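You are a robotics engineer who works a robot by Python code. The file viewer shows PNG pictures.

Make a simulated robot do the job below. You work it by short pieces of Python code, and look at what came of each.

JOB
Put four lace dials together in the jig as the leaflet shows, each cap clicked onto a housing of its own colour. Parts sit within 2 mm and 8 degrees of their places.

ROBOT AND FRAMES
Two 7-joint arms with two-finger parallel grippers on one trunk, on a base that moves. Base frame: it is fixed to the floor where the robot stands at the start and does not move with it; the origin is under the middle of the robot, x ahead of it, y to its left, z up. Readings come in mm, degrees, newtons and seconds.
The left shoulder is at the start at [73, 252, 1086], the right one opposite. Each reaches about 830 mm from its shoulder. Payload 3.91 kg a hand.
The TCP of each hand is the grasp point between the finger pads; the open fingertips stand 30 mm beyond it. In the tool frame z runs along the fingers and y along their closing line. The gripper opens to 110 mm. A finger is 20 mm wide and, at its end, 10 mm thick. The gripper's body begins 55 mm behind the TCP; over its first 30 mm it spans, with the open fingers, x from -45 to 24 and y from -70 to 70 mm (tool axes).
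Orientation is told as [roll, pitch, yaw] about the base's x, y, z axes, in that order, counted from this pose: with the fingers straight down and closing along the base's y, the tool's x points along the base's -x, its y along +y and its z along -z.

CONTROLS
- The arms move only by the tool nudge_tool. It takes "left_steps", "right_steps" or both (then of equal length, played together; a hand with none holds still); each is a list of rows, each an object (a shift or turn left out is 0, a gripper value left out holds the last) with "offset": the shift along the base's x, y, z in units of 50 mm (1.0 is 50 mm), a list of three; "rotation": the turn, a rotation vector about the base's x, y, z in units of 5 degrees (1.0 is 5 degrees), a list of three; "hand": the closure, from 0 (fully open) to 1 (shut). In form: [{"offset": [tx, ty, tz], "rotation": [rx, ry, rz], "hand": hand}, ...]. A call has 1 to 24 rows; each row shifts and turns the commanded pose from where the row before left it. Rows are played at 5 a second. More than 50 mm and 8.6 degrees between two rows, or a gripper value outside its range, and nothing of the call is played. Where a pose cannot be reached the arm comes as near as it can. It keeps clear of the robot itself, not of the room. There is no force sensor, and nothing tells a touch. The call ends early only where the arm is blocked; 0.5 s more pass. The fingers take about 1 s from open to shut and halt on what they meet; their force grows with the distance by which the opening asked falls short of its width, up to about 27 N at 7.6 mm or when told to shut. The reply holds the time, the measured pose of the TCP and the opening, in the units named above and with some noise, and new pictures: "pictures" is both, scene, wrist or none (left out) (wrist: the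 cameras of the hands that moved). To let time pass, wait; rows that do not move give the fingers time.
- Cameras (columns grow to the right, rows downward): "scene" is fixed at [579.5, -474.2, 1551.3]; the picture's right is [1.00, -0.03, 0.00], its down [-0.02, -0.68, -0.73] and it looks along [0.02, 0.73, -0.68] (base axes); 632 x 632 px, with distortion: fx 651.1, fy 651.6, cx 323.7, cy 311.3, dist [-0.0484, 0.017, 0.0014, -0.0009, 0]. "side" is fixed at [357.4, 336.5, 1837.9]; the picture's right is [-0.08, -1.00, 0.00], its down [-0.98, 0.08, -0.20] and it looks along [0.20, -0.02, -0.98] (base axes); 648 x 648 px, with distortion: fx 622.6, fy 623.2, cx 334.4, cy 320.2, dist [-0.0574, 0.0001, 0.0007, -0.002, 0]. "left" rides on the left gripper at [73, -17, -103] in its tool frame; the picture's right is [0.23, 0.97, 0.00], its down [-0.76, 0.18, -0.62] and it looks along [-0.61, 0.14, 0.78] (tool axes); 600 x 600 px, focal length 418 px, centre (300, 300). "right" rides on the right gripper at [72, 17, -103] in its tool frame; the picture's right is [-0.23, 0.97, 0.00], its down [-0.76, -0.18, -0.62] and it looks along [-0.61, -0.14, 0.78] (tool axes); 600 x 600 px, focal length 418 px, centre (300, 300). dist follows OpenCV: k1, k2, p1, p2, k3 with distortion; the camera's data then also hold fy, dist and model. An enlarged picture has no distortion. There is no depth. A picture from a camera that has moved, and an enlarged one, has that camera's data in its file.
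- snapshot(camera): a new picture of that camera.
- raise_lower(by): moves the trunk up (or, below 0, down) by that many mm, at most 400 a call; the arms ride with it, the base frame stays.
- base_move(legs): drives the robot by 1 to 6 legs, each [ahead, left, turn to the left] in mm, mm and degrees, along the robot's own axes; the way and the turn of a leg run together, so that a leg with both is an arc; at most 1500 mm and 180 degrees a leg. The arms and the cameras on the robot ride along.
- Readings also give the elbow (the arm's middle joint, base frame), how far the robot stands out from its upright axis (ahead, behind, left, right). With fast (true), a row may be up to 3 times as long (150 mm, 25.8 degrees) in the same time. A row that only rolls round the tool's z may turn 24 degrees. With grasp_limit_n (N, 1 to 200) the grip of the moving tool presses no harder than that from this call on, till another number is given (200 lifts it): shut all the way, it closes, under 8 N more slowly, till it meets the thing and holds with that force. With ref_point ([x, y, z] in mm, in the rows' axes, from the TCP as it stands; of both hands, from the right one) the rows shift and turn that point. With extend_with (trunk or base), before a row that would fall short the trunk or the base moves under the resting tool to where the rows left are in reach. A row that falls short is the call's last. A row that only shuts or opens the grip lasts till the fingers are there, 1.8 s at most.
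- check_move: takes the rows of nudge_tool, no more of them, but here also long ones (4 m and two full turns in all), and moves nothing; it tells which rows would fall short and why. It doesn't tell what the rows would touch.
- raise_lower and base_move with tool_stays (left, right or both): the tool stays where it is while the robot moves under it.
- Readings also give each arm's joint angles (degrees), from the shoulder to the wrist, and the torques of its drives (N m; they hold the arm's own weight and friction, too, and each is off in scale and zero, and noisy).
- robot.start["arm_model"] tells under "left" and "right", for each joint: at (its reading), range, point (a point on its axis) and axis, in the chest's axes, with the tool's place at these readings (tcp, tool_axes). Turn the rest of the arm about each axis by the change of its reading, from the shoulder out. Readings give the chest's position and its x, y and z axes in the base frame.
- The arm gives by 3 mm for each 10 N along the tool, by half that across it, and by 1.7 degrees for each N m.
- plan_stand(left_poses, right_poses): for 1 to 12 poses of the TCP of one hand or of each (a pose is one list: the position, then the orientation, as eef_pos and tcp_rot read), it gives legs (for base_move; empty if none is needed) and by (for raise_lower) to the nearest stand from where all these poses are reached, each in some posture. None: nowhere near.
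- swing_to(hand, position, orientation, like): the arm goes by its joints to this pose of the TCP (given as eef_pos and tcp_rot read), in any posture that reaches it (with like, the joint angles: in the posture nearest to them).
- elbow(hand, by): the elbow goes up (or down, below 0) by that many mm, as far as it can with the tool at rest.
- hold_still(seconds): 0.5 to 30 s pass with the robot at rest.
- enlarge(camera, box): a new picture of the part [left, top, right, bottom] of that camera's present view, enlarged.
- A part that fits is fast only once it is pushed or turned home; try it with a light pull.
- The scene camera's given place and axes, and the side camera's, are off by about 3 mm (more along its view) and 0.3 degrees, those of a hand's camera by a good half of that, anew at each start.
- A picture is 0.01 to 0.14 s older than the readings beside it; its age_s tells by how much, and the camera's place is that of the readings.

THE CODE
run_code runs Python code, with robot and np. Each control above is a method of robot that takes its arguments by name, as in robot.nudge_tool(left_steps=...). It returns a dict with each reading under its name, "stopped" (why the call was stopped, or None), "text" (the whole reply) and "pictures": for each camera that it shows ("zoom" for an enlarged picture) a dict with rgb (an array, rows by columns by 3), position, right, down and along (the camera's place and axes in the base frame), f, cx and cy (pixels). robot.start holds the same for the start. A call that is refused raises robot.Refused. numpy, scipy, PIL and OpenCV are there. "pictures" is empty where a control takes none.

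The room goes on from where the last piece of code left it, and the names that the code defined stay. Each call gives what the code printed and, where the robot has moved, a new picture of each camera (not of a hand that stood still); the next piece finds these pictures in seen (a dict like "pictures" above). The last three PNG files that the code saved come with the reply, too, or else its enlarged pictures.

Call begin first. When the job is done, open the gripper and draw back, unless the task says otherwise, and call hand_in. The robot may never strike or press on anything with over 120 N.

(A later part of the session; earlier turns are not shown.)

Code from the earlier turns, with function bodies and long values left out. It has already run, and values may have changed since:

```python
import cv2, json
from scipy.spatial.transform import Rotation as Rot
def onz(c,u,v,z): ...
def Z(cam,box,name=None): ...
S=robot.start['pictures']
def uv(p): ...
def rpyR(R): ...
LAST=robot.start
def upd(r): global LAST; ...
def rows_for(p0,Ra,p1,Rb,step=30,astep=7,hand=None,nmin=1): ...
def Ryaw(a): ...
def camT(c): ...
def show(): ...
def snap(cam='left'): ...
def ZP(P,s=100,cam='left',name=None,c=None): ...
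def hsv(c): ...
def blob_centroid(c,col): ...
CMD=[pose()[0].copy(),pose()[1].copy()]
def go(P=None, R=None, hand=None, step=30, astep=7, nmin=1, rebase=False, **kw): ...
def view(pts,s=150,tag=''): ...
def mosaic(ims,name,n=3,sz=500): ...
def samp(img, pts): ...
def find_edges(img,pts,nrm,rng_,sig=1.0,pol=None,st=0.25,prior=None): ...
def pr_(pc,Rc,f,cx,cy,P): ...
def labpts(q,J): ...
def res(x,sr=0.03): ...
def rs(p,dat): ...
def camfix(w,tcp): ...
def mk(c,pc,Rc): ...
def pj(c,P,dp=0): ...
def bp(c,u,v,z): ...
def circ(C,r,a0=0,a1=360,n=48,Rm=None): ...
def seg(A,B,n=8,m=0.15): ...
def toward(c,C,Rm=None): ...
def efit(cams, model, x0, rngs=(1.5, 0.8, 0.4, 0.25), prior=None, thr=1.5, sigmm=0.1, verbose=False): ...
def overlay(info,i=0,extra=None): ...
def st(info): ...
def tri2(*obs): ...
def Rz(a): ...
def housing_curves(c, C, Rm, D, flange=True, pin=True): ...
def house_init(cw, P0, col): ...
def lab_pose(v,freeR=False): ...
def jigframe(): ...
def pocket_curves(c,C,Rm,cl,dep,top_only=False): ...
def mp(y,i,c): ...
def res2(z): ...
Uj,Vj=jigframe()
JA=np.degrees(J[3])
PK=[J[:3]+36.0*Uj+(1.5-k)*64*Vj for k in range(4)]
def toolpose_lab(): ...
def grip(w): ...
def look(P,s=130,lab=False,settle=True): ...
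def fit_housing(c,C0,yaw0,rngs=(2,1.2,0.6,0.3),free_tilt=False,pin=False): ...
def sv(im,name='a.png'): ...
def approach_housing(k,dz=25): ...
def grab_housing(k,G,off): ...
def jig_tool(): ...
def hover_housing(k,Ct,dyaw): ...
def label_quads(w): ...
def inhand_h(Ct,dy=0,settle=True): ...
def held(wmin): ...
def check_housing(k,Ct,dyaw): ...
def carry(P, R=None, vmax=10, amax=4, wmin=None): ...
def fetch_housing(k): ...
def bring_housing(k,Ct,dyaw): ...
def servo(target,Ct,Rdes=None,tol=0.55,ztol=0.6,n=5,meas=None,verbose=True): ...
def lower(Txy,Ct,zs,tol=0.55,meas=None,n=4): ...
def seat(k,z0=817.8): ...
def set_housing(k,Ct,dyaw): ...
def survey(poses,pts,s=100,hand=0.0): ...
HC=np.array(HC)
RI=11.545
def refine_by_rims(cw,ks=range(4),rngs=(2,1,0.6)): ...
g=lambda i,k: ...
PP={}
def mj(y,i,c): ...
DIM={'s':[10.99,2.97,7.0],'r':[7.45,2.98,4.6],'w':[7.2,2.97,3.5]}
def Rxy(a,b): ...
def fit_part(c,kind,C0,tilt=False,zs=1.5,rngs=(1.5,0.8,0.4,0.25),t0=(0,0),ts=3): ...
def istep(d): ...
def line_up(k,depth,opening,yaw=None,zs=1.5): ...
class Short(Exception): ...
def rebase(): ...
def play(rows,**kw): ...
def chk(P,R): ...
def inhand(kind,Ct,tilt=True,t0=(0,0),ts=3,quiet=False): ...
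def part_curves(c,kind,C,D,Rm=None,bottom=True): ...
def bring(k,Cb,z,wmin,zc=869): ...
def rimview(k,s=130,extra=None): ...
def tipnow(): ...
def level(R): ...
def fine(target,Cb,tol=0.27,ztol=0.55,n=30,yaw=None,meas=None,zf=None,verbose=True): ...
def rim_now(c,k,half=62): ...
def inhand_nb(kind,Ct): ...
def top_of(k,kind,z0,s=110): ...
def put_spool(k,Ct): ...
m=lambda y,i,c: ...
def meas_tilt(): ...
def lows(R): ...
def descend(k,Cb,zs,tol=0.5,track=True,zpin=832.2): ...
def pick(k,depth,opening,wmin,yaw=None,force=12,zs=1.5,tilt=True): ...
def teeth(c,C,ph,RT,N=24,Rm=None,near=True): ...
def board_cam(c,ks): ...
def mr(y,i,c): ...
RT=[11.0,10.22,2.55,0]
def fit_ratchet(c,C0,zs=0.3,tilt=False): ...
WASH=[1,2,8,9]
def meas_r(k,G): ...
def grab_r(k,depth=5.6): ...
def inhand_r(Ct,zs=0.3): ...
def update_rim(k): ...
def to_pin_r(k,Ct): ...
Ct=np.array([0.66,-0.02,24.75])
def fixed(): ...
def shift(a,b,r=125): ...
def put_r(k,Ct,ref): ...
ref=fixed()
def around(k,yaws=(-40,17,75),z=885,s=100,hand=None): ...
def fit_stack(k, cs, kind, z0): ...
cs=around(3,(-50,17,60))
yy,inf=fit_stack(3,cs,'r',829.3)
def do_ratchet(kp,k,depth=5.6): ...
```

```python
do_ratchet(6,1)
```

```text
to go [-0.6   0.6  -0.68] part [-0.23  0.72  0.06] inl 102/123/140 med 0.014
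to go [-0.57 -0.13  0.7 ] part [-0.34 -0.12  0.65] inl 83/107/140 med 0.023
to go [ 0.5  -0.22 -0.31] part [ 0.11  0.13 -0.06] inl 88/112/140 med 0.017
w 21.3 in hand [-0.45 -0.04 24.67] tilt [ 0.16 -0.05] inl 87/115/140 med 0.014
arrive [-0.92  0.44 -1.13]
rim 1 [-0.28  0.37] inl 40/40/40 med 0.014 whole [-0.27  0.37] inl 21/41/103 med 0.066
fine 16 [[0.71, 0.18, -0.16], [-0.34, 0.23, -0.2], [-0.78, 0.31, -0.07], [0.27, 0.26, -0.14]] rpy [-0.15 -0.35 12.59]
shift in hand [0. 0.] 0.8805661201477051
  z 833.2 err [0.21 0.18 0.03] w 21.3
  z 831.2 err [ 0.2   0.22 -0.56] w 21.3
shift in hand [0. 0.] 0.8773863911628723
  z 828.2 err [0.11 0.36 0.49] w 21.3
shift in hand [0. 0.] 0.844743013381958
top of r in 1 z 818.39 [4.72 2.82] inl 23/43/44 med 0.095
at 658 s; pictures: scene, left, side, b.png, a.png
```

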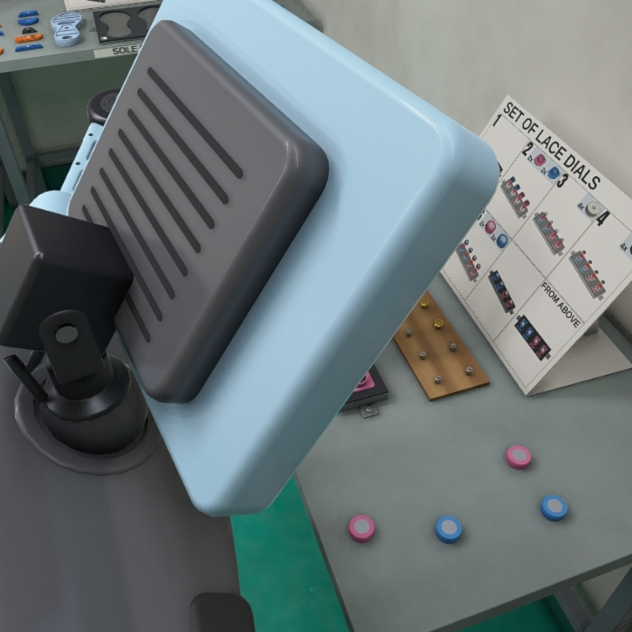

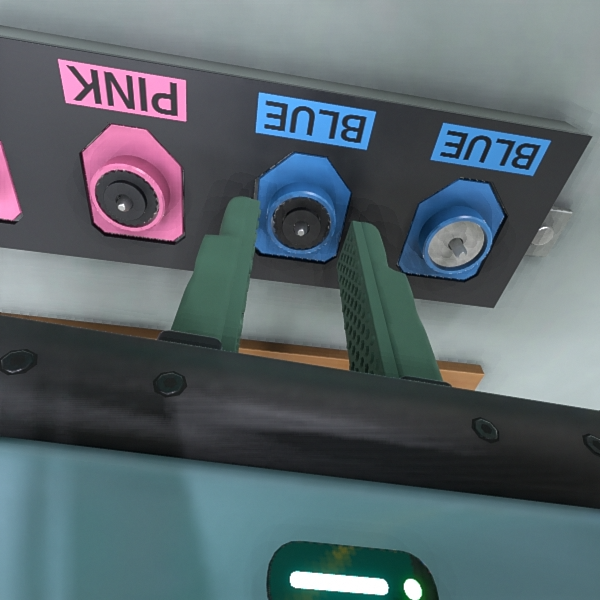

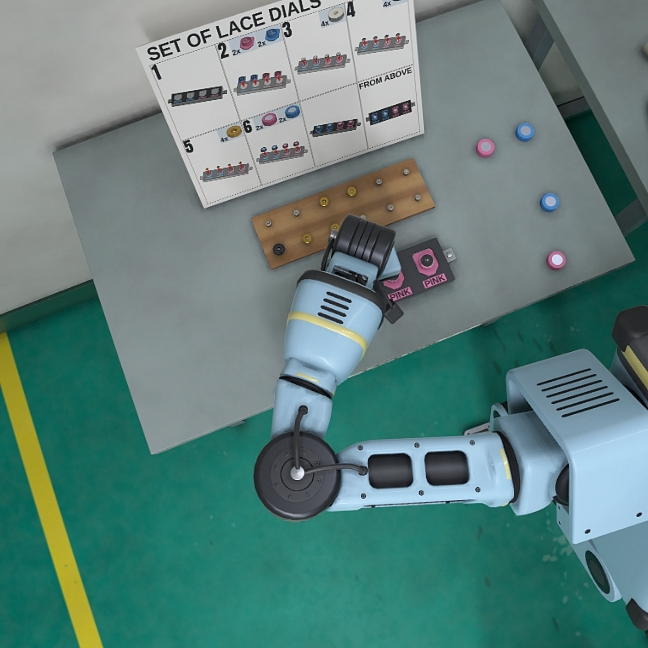

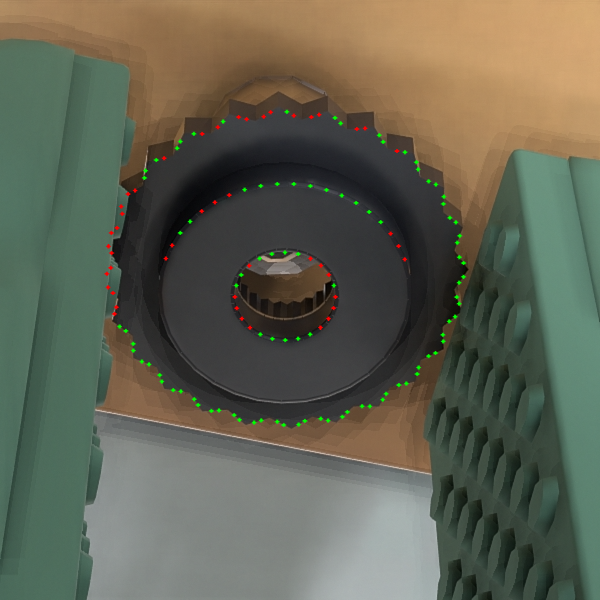

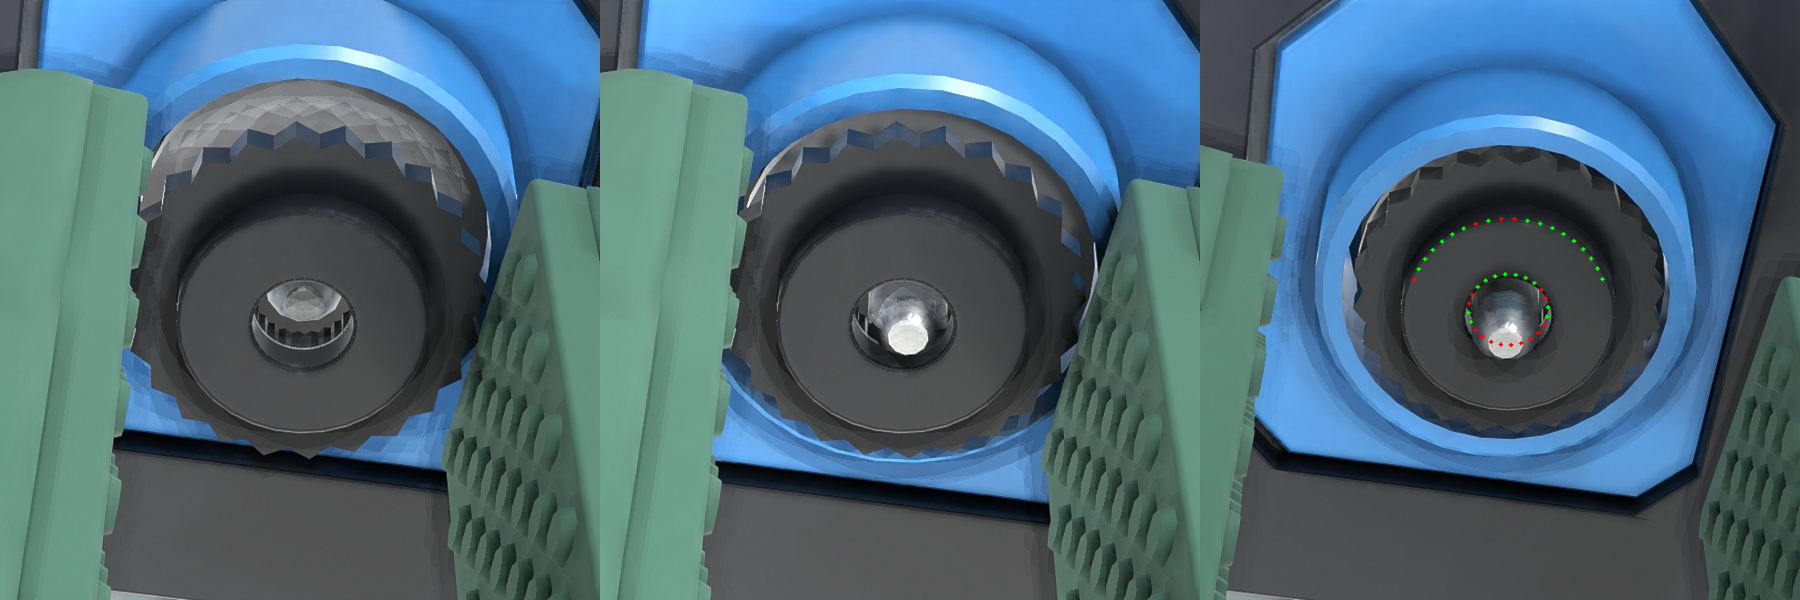

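```python
do_ratchet(0,0)
go(CMD[0]+[0,0,25]); rebase()
SV=survey([(660,-10,900,17),(660,115,900,17),(655,-15,895,-55),(655,105,895,-45),(650,-5,895,70),(650,115,895,80)],[p for p in HC],hand=grip(100))
ims=[]
for k in range(4):
    cs=[]
    for v in SV:
        if k in v['zs']: v['zs'][k]['nlab']=len(v['q'])//4; cs.append(v['zs'][k])
    yy,inf=fit_stack(k,cs,'r',829.3); ims+= [c['rgb'] for c in cs[:3]]+[np.zeros((9,9,3),np.uint8)]*(3-len(cs[:3]))
mosaic(ims,'c.png',n=3,sz=400)
```

```text
by washers [1] [0.36 0.   0.63] inl 66/68/66 med 0.010
to go [-0.88 -0.58  0.06] part [-0.05  0.05 -0.  ] inl 88/115/140 med 0.024
by washers [1] [0.11 0.2  0.28] inl 67/69/66 med 0.010
to go [0.58 0.52 0.28] part [-0.09 -0.    0.24] inl 89/115/140 med 0.041
w 21.4 in hand [-0.65  0.02 23.99] tilt [-1.19  0.63] inl 88/117/140 med 0.043
arrive [-0.44 -1.46 -1.99]
rim 0 [ 0.05 -0.06] inl 33/38/40 med 0.015 whole [ 0.05 -0.07] inl 26/43/103 med 0.052
fine 6 [[-0.09, 0.51, 0.17], [-0.3, -0.64, 0.02], [-0.24, 0.18, 0.72], [-0.25, 0.2, -0.3]] rpy [-0.15 -0.03 12.08]
shift in hand [0. 0.] 0.9129084944725037
  z 833.9 err [-0.23  0.27 -0.39] w 21.4
  z 831.9 err [-0.32  0.33 -0.94] w 21.4
shift in hand [0. 0.] 0.9161128401756287
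  z 828.9 err [-0.21 -0.56  0.03] w 21.4
shift in hand [0. 0.] 0.8880021572113037
top of r in 0 z 830.65 [-0.08  0.19] inl 31/40/44 med 0.035
labels 3 seen [1, 2, 3]
labels 3 seen [0, 1, 2]
labels 2 seen [2, 3]
labels 2 seen [0, 1, 2]
labels 3 seen [1, 2, 3]
labels 2 seen [0, 1]
housing 0 [0.25 0.12] inl 135/153/144 med 0.020 | r off [0.3  0.34] top 829.67 tilt [1.97 0.43] inl 205/351/480 med 0.085
housing 1 [-0.32  0.58] inl 224/241/240 med 0.014 | r off [0.03 0.33] top 829.37 tilt [ 2.29 -2.12] inl 235/493/800 med 0.104
housing 2 [-0.38 -0.49] inl 238/254/240 med 0.015 | r off [-0.23 -0.28] top 829.44 tilt [-0.95 -0.35] inl 310/553/800 med 0.086
housing 3 [-0.35 -0.55] inl 148/151/144 med 0.013 | r off [0.44 0.23] top 829.59 tilt [-0.24 -2.01] inl 218/369/480 med 0.067
at 703 s; pictures: scene, left, side, b.png, a.png, c.png
```

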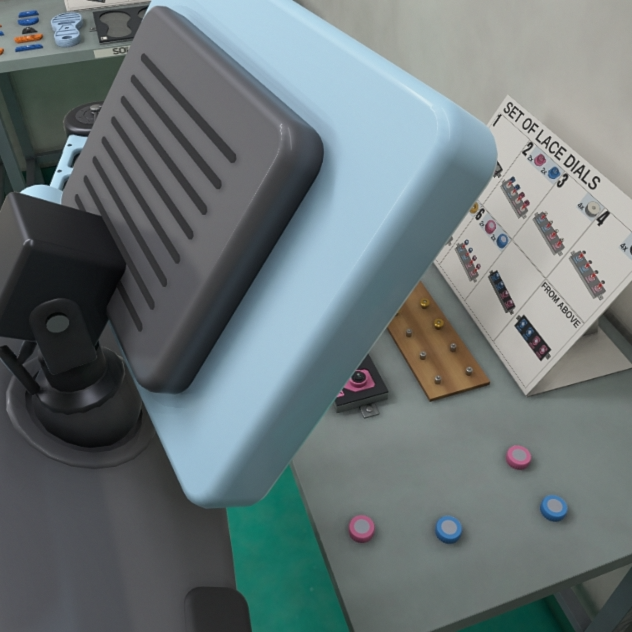

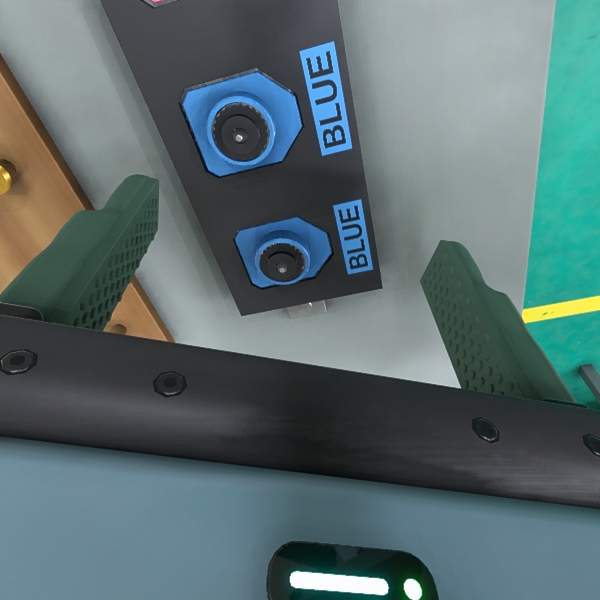

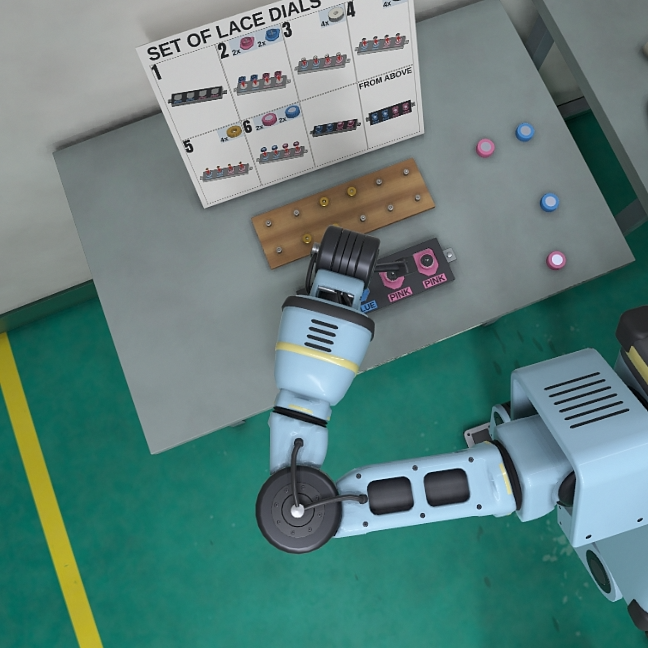

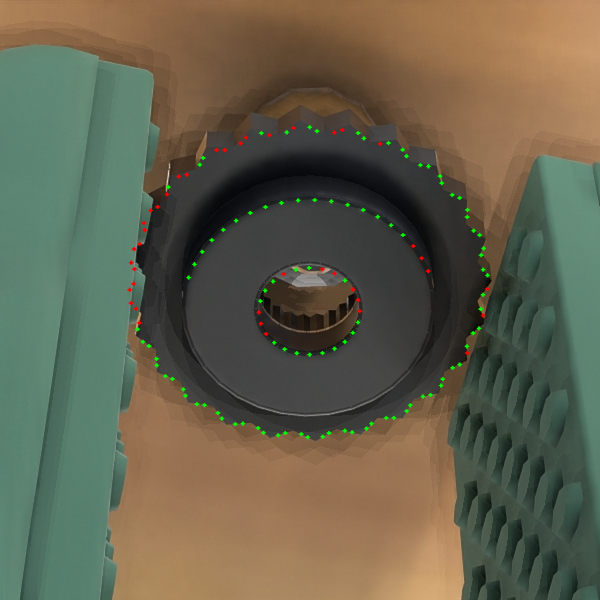

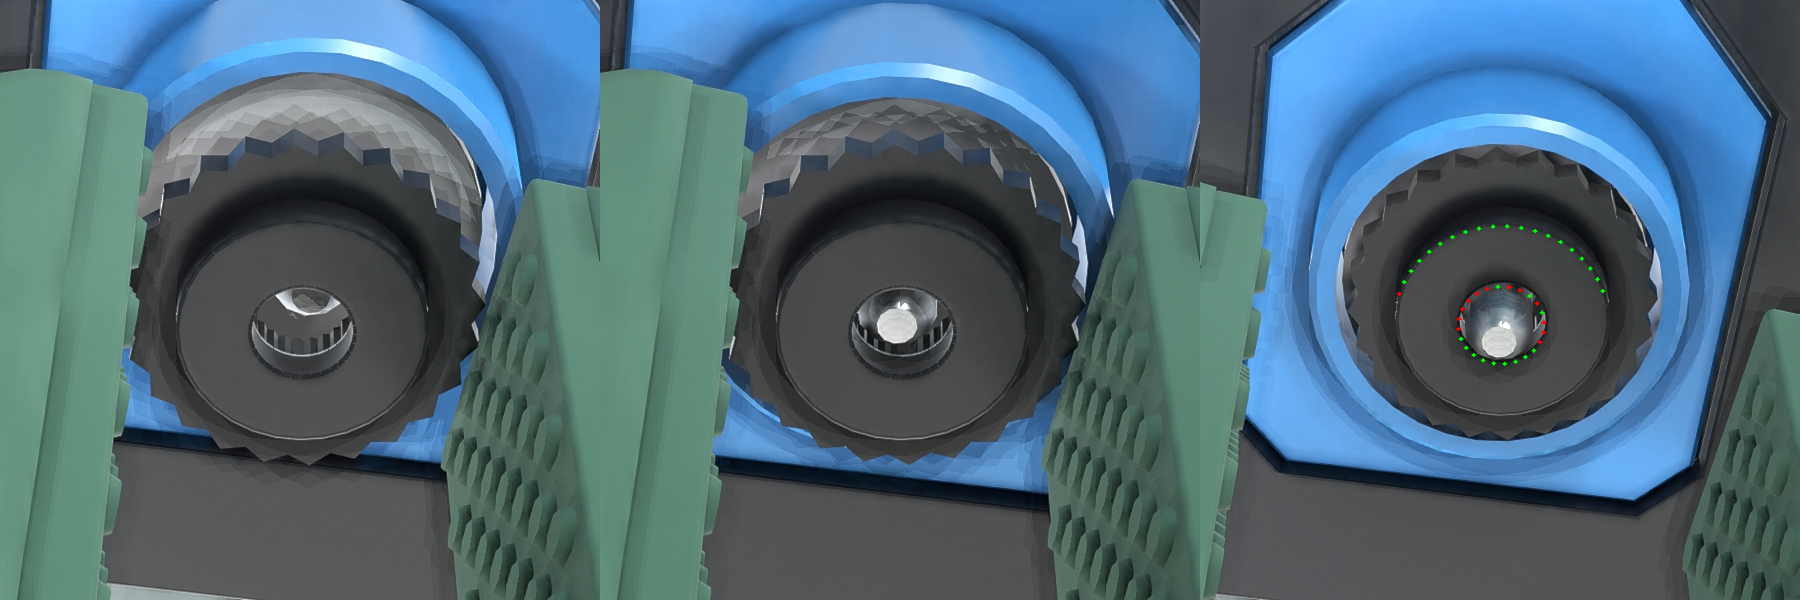

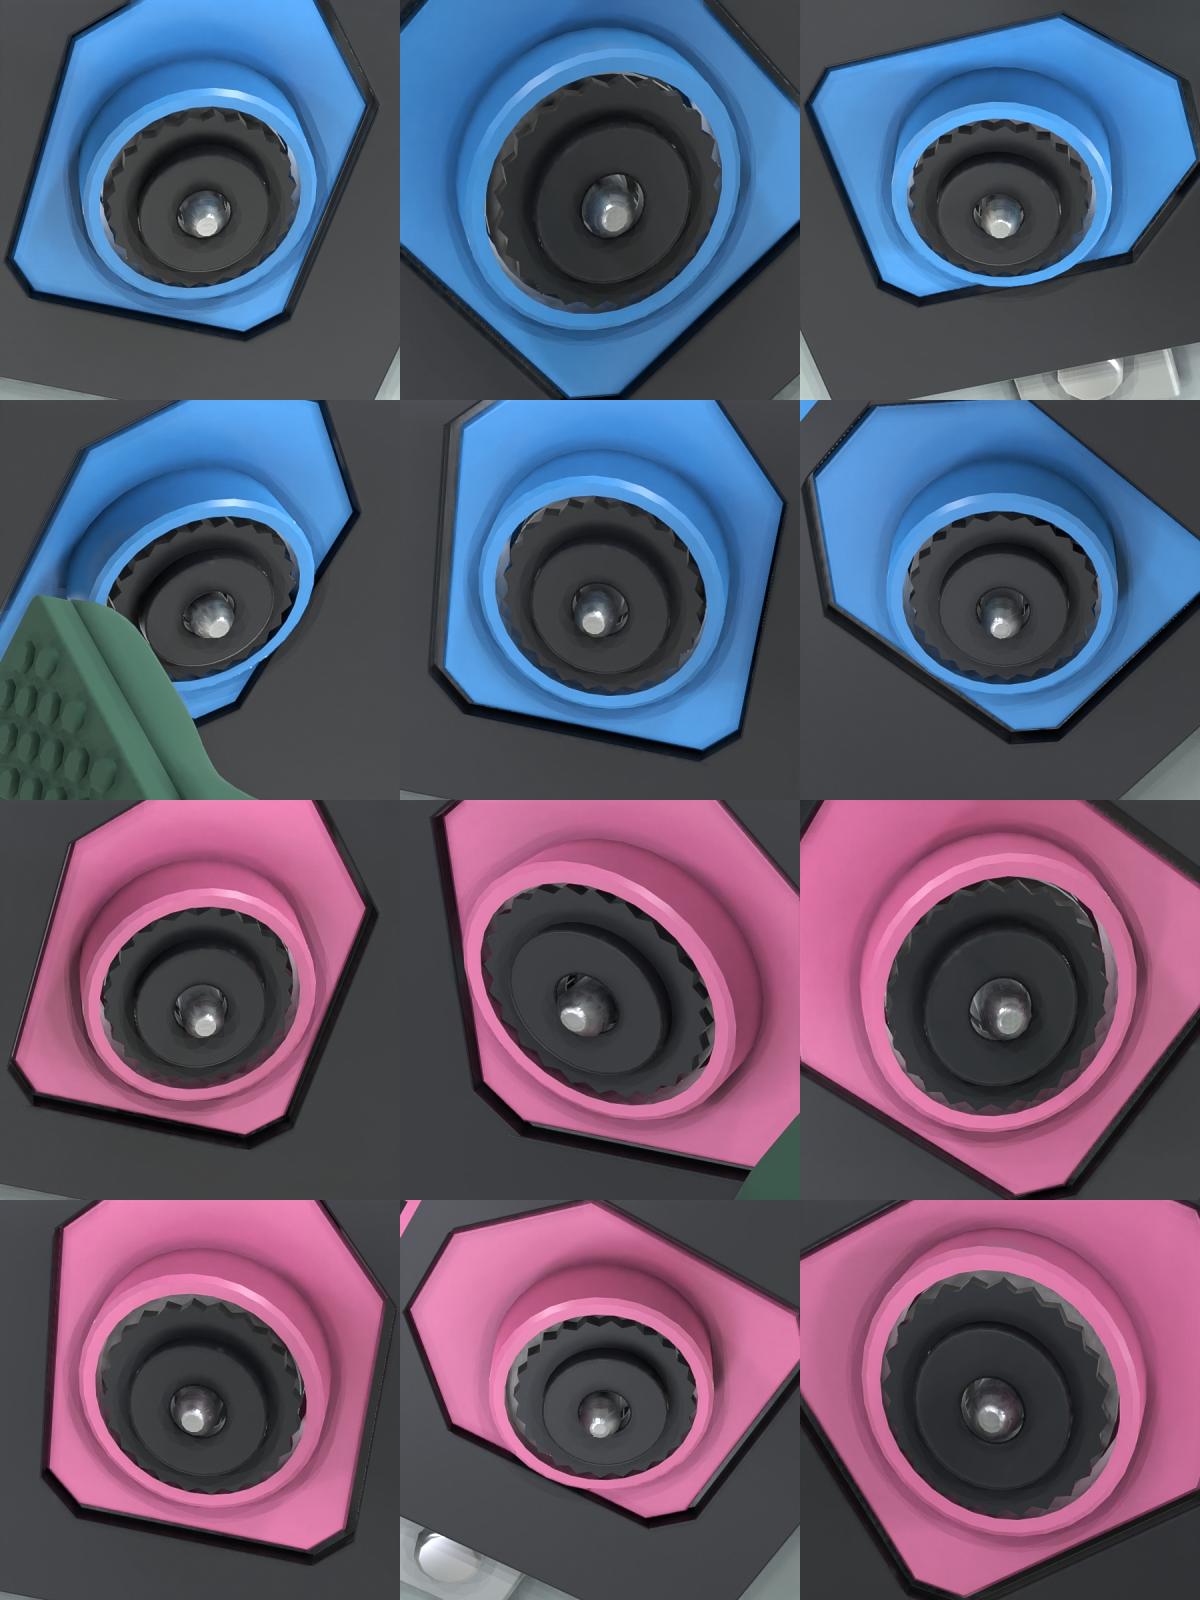

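```python
def do_washer_pick(kp,depth=3.5):
    go(np.r_[CMD[0][:2],max(CMD[0][2],880)],step=15); rebase()
    C=PP[kp]; G=C+[0,0,30-depth]
    go(np.r_[C[:2],880],Ryaw(JA),hand=grip(26)); go(G+[0,0,11],step=12)
    def ms(G):
        c=look(C,100); d=board_cam(c,[k for k in WASH if k!=kp])
        if d is not None: c['pc']=c['pc']+d; c['tool']=c['tool']+d
        yy,inf=fit_part(c,'w',C,zs=0.3 if d is not None else 0.8); e=yy[:3]+(G-C)-c['tool']; print('to go',e,'part',yy[:3]-C,st(inf))
        if inf['inl']<42 or np.linalg.norm(e)>5: sv(overlay(inf)); raise Short('bad fit')
        return e,inf
    e,inf=ms(G+[0,0,11]); go(CMD[0]+np.round(e+[0,0,-11]),step=4)
    for it in range(5):
        e,inf=ms(G)
        if np.abs(e).max()<0.6 or it==4: break
        istep(e)
    go(hand=1.0,grasp_limit_n=10); upd(robot.hold_still(seconds=0.5))
    carry(CMD[0]+[0,0,7],vmax=2.5)
    if not held(10): raise Short('lost')
    WASH.remove(kp)
    Ct,nt,inf=inhand('w',np.array([0,0,30-depth-e[2]]),ts=1.5)
    return Ct,nt,inf
Ct,nt,inf=do_washer_pick(9); ref=fixed(); sv(overlay(inf))
```

```text
by washers [2, 8] [ 0.12 -0.53  0.04] inl 134/135/132 med 0.010
to go [-1.14 -0.85  0.9 ] part [ 0.05  0.05 -0.23] inl 67/67/66 med 0.008
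by washers [2, 8] [ 0.5  -0.33 -0.76] inl 132/135/132 med 0.023
to go [ 0.06 -0.94 -0.47] part [ 0.06  0.02 -0.14] inl 66/67/66 med 0.008
by washers [2, 8] [ 0.97 -0.23 -0.3 ] inl 133/135/132 med 0.010
to go [-0.9   0.18 -0.41] part [ 0.1   0.07 -0.15] inl 65/67/66 med 0.009
by washers [2, 8] [ 0.93 -0.84  1.48] inl 133/135/132 med 0.013
to go [ 0.69  0.1  -0.49] part [ 0.11  0.05 -0.13] inl 64/67/66 med 0.008
by washers [2, 8] [ 0.88  0.8  -0.16] inl 131/135/132 med 0.035
to go [-0.34  0.16 -0.42] part [ 0.06 -0.   -0.09] inl 65/66/66 med 0.007
t 717.2 w 13.8 in hand [ 0.07  0.03 26.9 ] tilt [-1.66 -0.64] inl 52/58/66 med 0.014
at 717 s; pictures: scene, left, side, a.png
```

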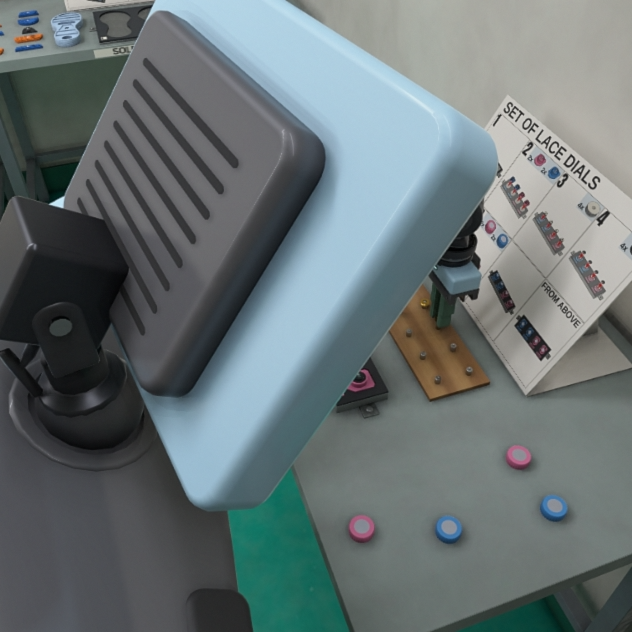

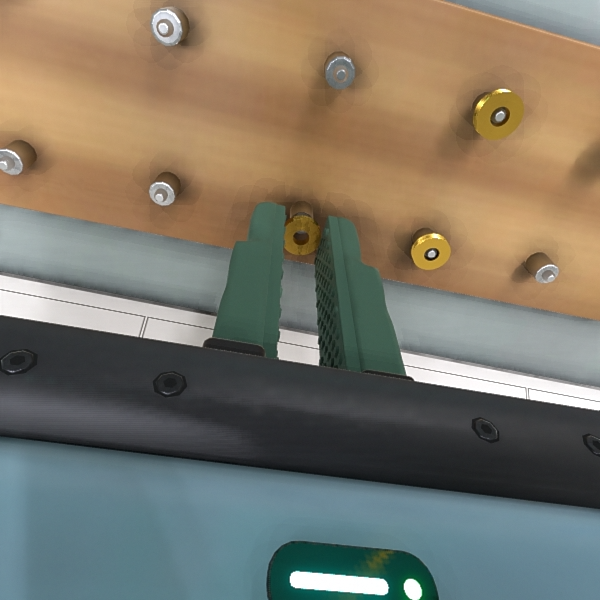

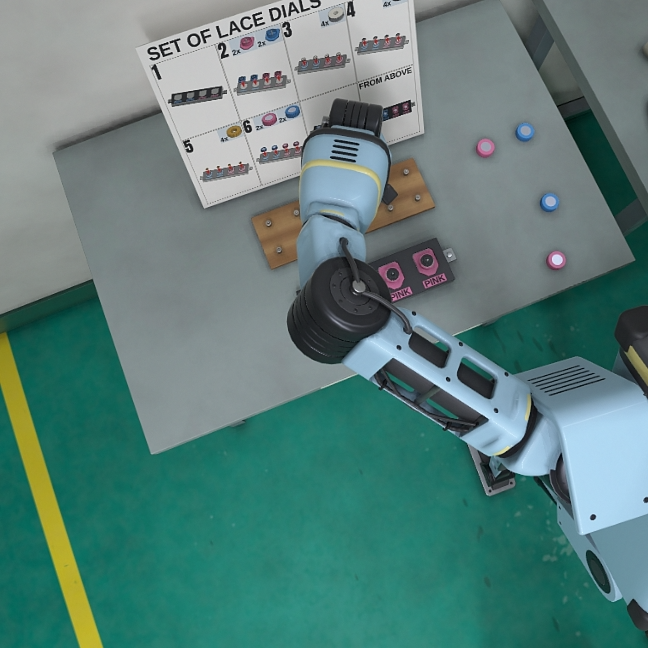

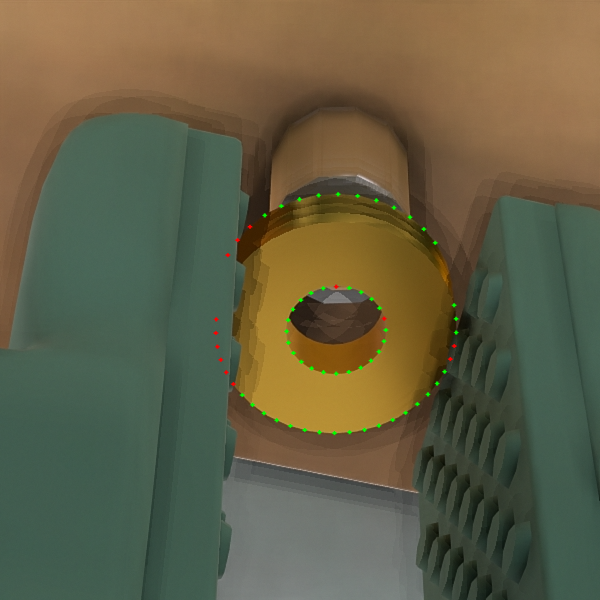

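```python
def put_w(k,Ct,ref):
    Cb=Ct+[0,0,3.5]; bring(k,Cb,837,10,zc=869)
    s,mx=shift(ref,fixed(),r=90); print('shift in hand',s,mx)
    Ct2,nt,inf=inhand('w',Ct,ts=1.5); a=overlay(inf)
    if np.abs(s).max()>0.5: sv(a); raise Short('shifted')
    yy,inf=update_rim(k)
    if inf['inl']>28 and np.linalg.norm(yy-HC[k][:2])<0.5: HC[k][:2]=yy
    zend=max(830.1,830.1+(30-Cb[2]))
    fine(np.r_[HC[k][:2],zend+6],Cb,tol=0.3)
    e,ok=descend(k,Cb,[zend+3],track=False)
    if not ok: sv(fixed()); raise Short('descent')
    e,ok=descend(k,Cb,[zend],track=False)
    if ok and e[2]<-0.65: e,ok=descend(k,Cb,[zend],track=False)
    b=fixed(); s,mx=shift(ref,b,r=90); print('shift in hand',s,mx)
    if not ok or np.abs(s).max()>0.8: sv(b); raise Short('descent')
    go(hand=grip(26)); go(CMD[0]+[0,0,10],step=5)
    yy,c_=top_of(k,'w',833.0); mosaic([a,b,c_],'a.png',n=3,sz=600)
put_w(3,Ct,ref)
```

```text
LOST: width 0.2
Traceback (most recent call last):
  File "code73", line 19, in <module>
    put_w(3,Ct,ref)
    ~~~~~^^^^^^^^^^
  File "code73", line 3, in put_w
    Cb=Ct+[0,0,3.5]; bring(k,Cb,837,10,zc=869)
                     ~~~~~^^^^^^^^^^^^^^^^^^^^
  File "code47", line 36, in bring
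    if not carry(np.r_[(T-Rd@Cb)[:2],zc],Rd,wmin=wmin): raise Short('lost')
                                                        ^^^^^^^^^^^^^^^^^^^
Short: lost
at 723 s; pictures: scene, left, side
```

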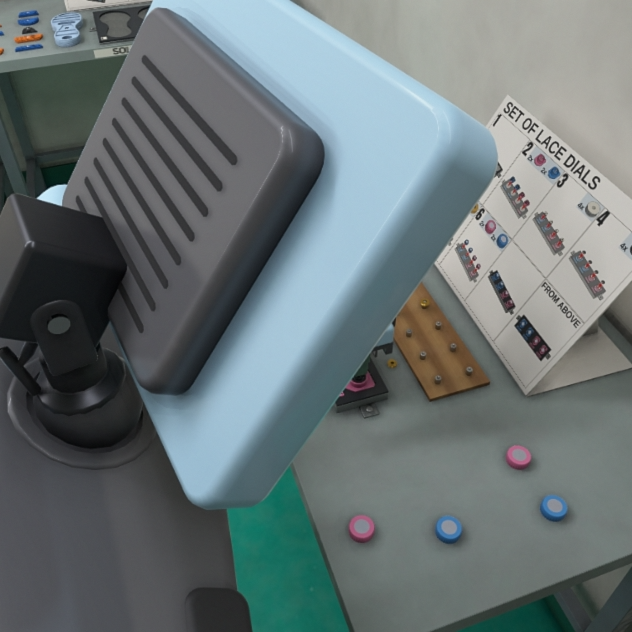

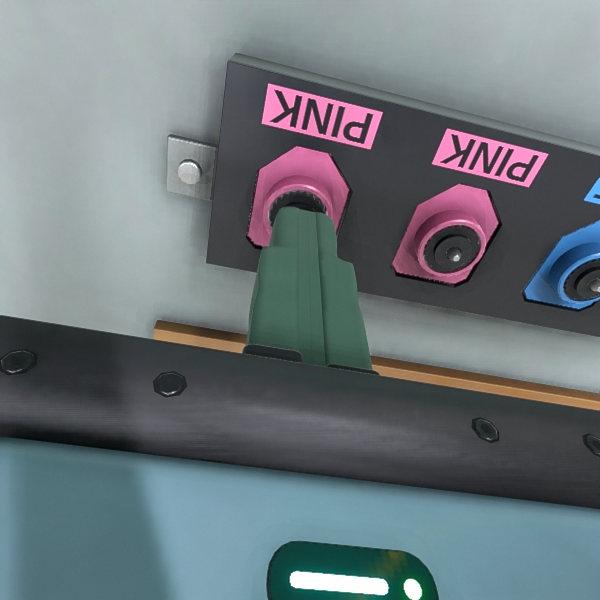

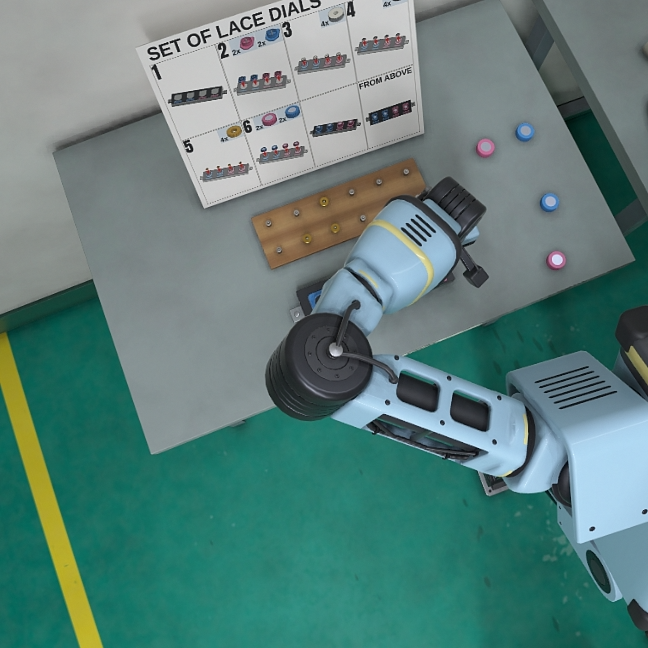

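```python
go(CMD[0]+[0,0,20],step=10); rebase()
Pw=onz(S['scene'],392,364,812); print(uv(Pw))
go(np.r_[Pw[:2],885],Ryaw(JA),hand=grip(40))
c=look(np.r_[Pw[:2],803],130); sv(c['rgb']); ZP(Pw,104,'scene',name='b.png')
```

```text
[734.65 -18.41 812.  ]
at 726 s; pictures: scene, left, side, a.png, b.png
```

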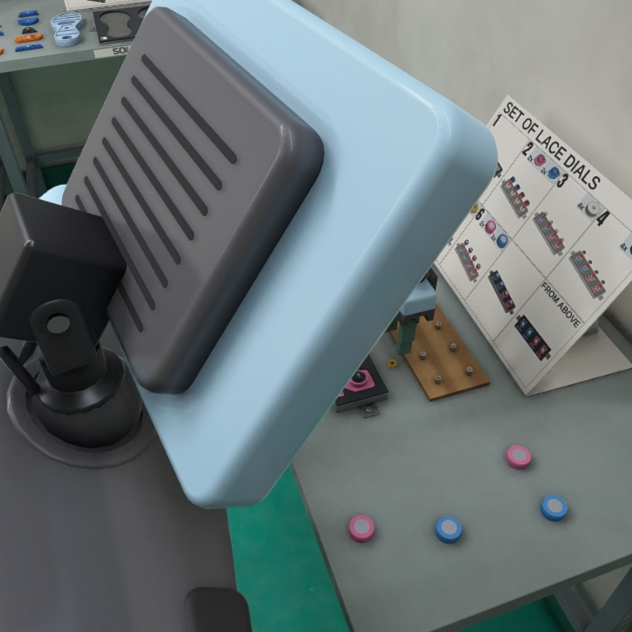

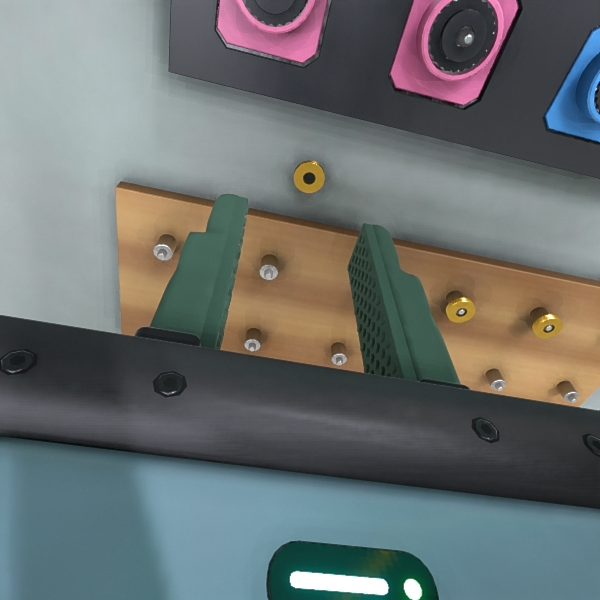

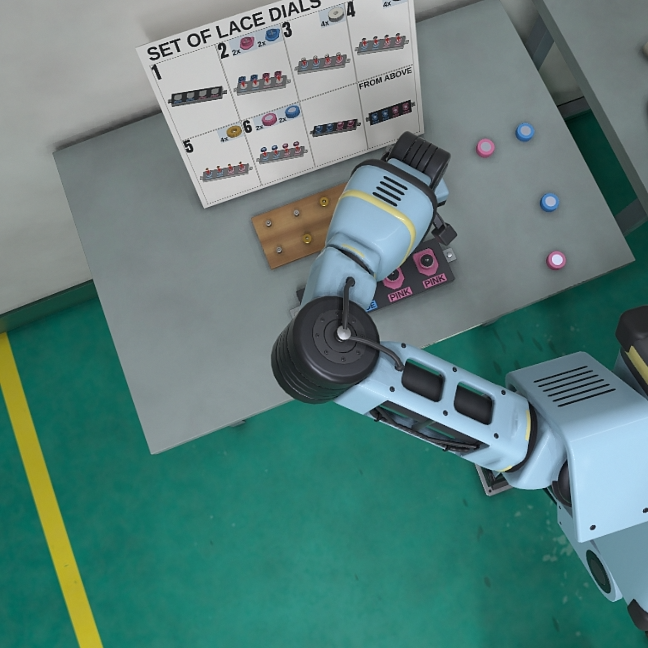

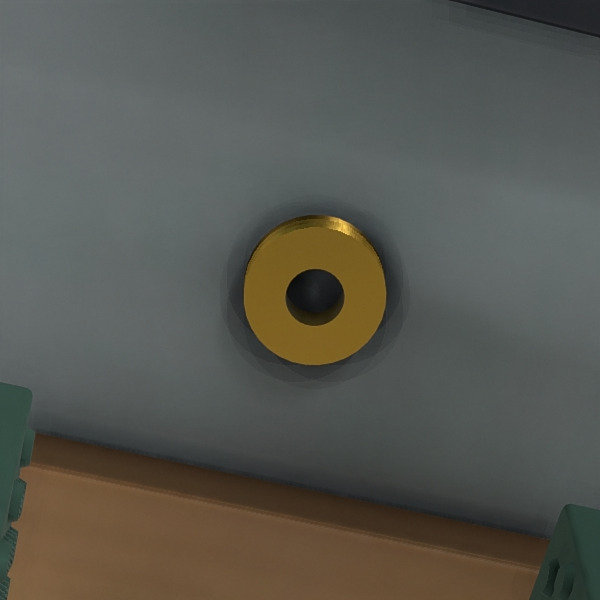

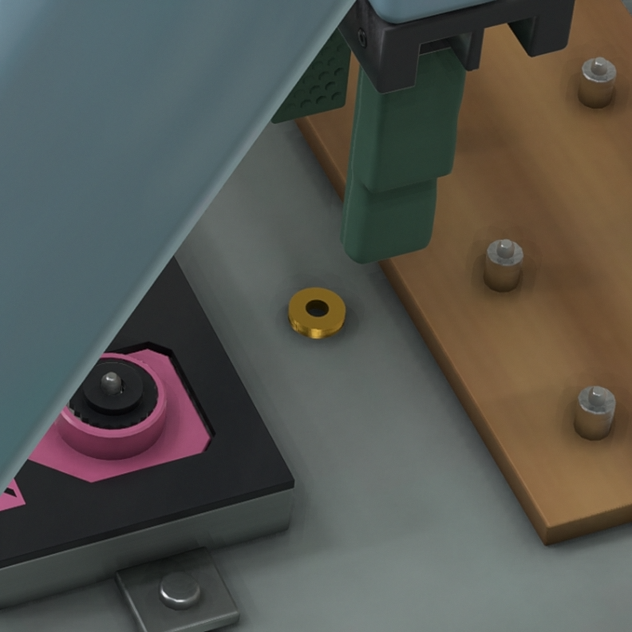

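```python
d=board_cam(c,WASH); c['pc']=c['pc']+d
C=bp(c,315,297,803.5); yy,inf=fit_part(c,'w',C,zs=1.0); print(uv(yy),st(inf)); C=yy.copy()
G=C+[0,0,30-3.3]
go(G+[0,0,11],hand=grip(26),step=10)
def msw(C,G,kp=None):
    c=look(C,100); d=board_cam(c,[k for k in WASH if k!=kp])
    if d is not None: c['pc']=c['pc']+d; c['tool']=c['tool']+d
    yy,inf=fit_part(c,'w',C,zs=0.5 if d is not None else 0.8); e=yy[:3]+(G-C)-c['tool']; print('to go',e,'part',yy[:3]-C,st(inf),rpyR(c['R']))
    if inf['inl']<42 or np.linalg.norm(e)>5: sv(overlay(inf)); raise Short('bad fit')
    return e,inf
e,inf=msw(C,G+[0,0,11]); go(CMD[0]+np.round(e+[0,0,-8]),step=4)
e,inf=msw(C,G+[0,0,3]); go(CMD[0]+np.round(e+[0,0,-3]),nmin=2)
e,inf=msw(C,G); sv(overlay(inf)); ZP(C+[0,0,8],104,'scene',name='b.png')
```

```text
by washers [1, 2] [0.01 0.54 0.31] inl 132/135/132 med 0.039
[734.51 -16.55 803.31] inl 64/65/66 med 0.008
to go [-1.93  1.27 -1.81] part [-0.34 -0.28 -0.73] inl 64/67/66 med 0.005 [-0.    0.42 16.91]
to go [0.49 0.41 0.3 ] part [-0.26  0.66  0.13] inl 64/64/66 med 0.007 [ 0.05  0.44 16.84]
to go [ 0.37  0.43 -0.2 ] part [0.66 1.43 0.01] inl 65/65/66 med 0.007 [-0.02  0.27 16.87]
at 730 s; pictures: scene, left, side, a.png, b.png
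```

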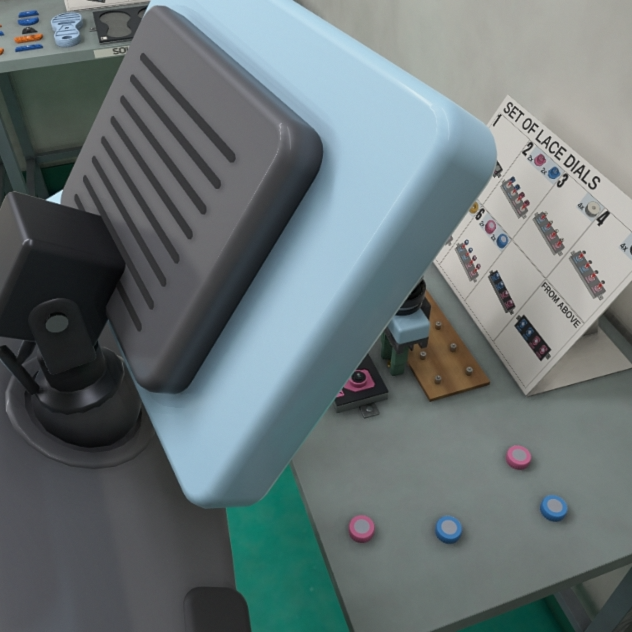

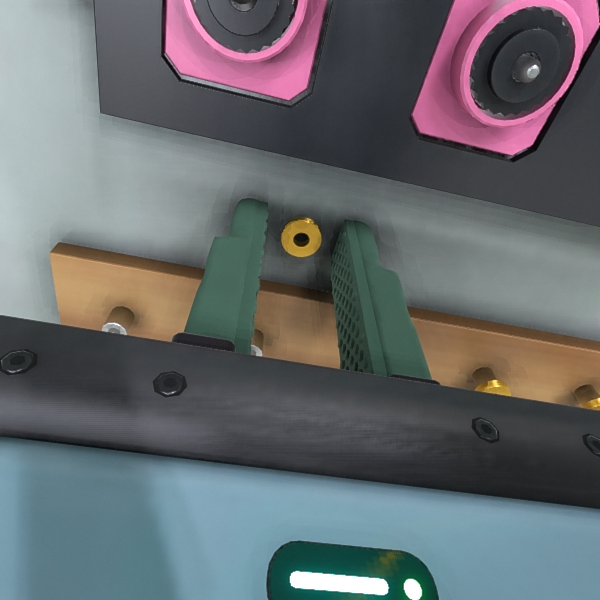

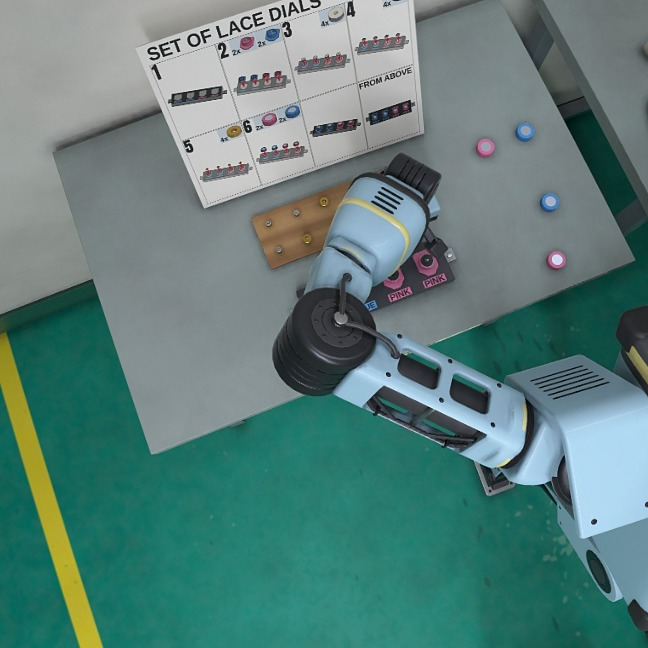

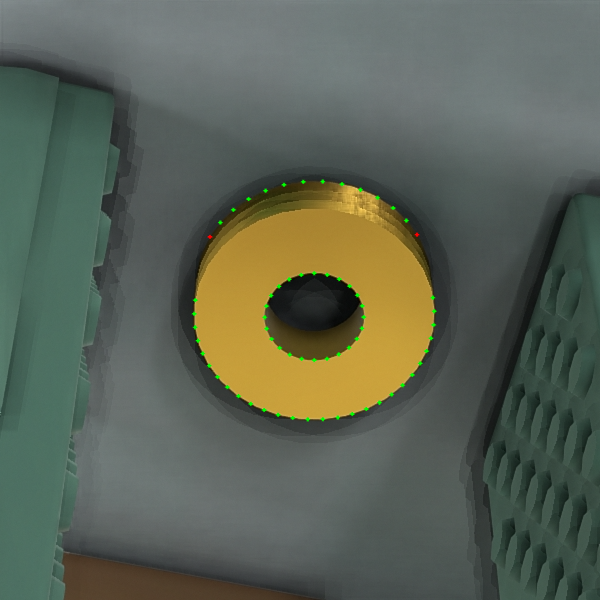

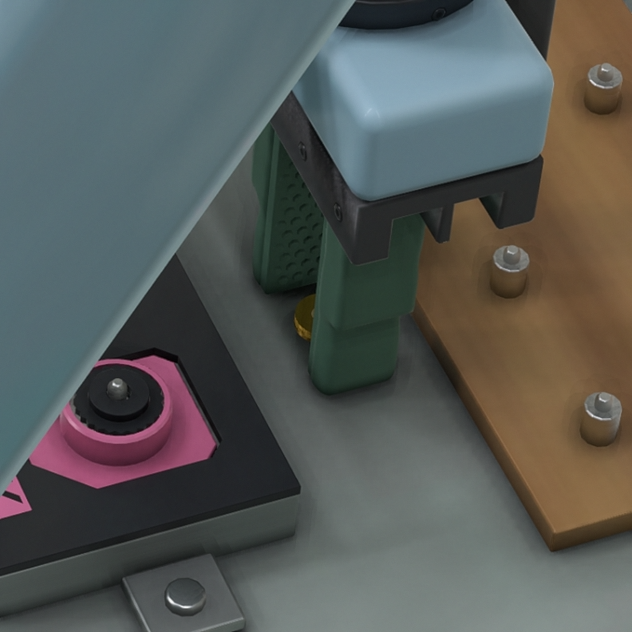

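```python
go(hand=1.0,grasp_limit_n=18); upd(robot.hold_still(seconds=0.5))
carry(CMD[0]+[0,0,3],vmax=2)
Ct,nt,inf=inhand('w',np.array([0,0,26.9]),ts=1.5); ref=fixed(); sv(overlay(inf),'b.png')
def staged(P,R=None,ref=None,wmin=10,seg=25,vmax=6,r=90):
    P=np.asarray(P,float); P0,Ra=CMD[0].copy(),CMD[1].copy(); R=Ra if R is None else R
    n=int(max(1,np.ceil(np.linalg.norm(P-P0)/seg))); rv=Rot.from_matrix(R@Ra.T).as_rotvec(); log=[]
    for i in range(1,n+1):
        Pi=P0+np.round((P-P0)*i/n)
        ok=carry(Pi,Rot.from_rotvec(rv*i/n).as_matrix()@Ra,vmax=vmax,wmin=wmin)
        s,mx=shift(ref,fixed(),r=r); log.append((LAST['left_gripper_width'],s.round(2).tolist(),round(mx,2)))
        if not ok or (np.abs(s).max()>0.5 and mx>0.6): print(log); raise Short('slipping at '+str(uv(CMD[0])))
    print(log)
def bring(k,Cb,z,wmin,zc=869,ref=None):
    Rd=Ryaw(JA); T=np.r_[HC[k][:2],z]; ref=fixed() if ref is None else ref
    staged(np.r_[CMD[0][:2],zc],ref=ref,wmin=wmin)
    staged(np.r_[(T-Rd@Cb)[:2],zc],Rd,ref=ref,wmin=wmin)
    p,R=jig_tool(); e=T-(p+R@Cb); print('arrive',e)
    istep(e)
put_w(3,Ct,ref)
```

```text
t 734.0 w 12.9 in hand [-0.1  -0.06 26.73] tilt [-0.03  0.18] inl 51/51/66 med 0.005
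[(12.9, [0.0, 0.0], 0.85), (12.9, [0.0, 0.0], 0.81)]
[(12.9, [0.0, 0.0], 0.74), (12.9, [0.0, 0.0], 0.77), (12.9, [0.0, 0.0], 0.87)]
arrive [-1.77  0.35 -2.99]
shift in hand [0. 0.] 0.8947015404701233
t 744.5 w 12.9 in hand [-0.06 -0.07 26.68] tilt [-0.43 -0.04] inl 51/51/66 med 0.009
rim 3 [0.02 0.01] inl 34/36/40 med 0.012 whole [ 0.05 -0.04] inl 23/36/103 med 0.049
fine 8 [[-0.26, -0.39, -0.08], [-0.2, -0.38, 0.28], [-0.12, -0.34, -0.11], [-0.08, -0.32, 0.15]] rpy [ 0.1   0.24 21.27]
  z 833.1 err [-0.03 -0.26 -0.9 ] w 12.9
  z 830.1 err [-0.15 -0.2  -0.11] w 12.9
shift in hand [0. 0.] 0.8243088126182556
top of w in 3 z 832.82 [0.12 0.17] inl 56/56/54 med 0.010
at 760 s; pictures: scene, left, side, b.png, a.png
```

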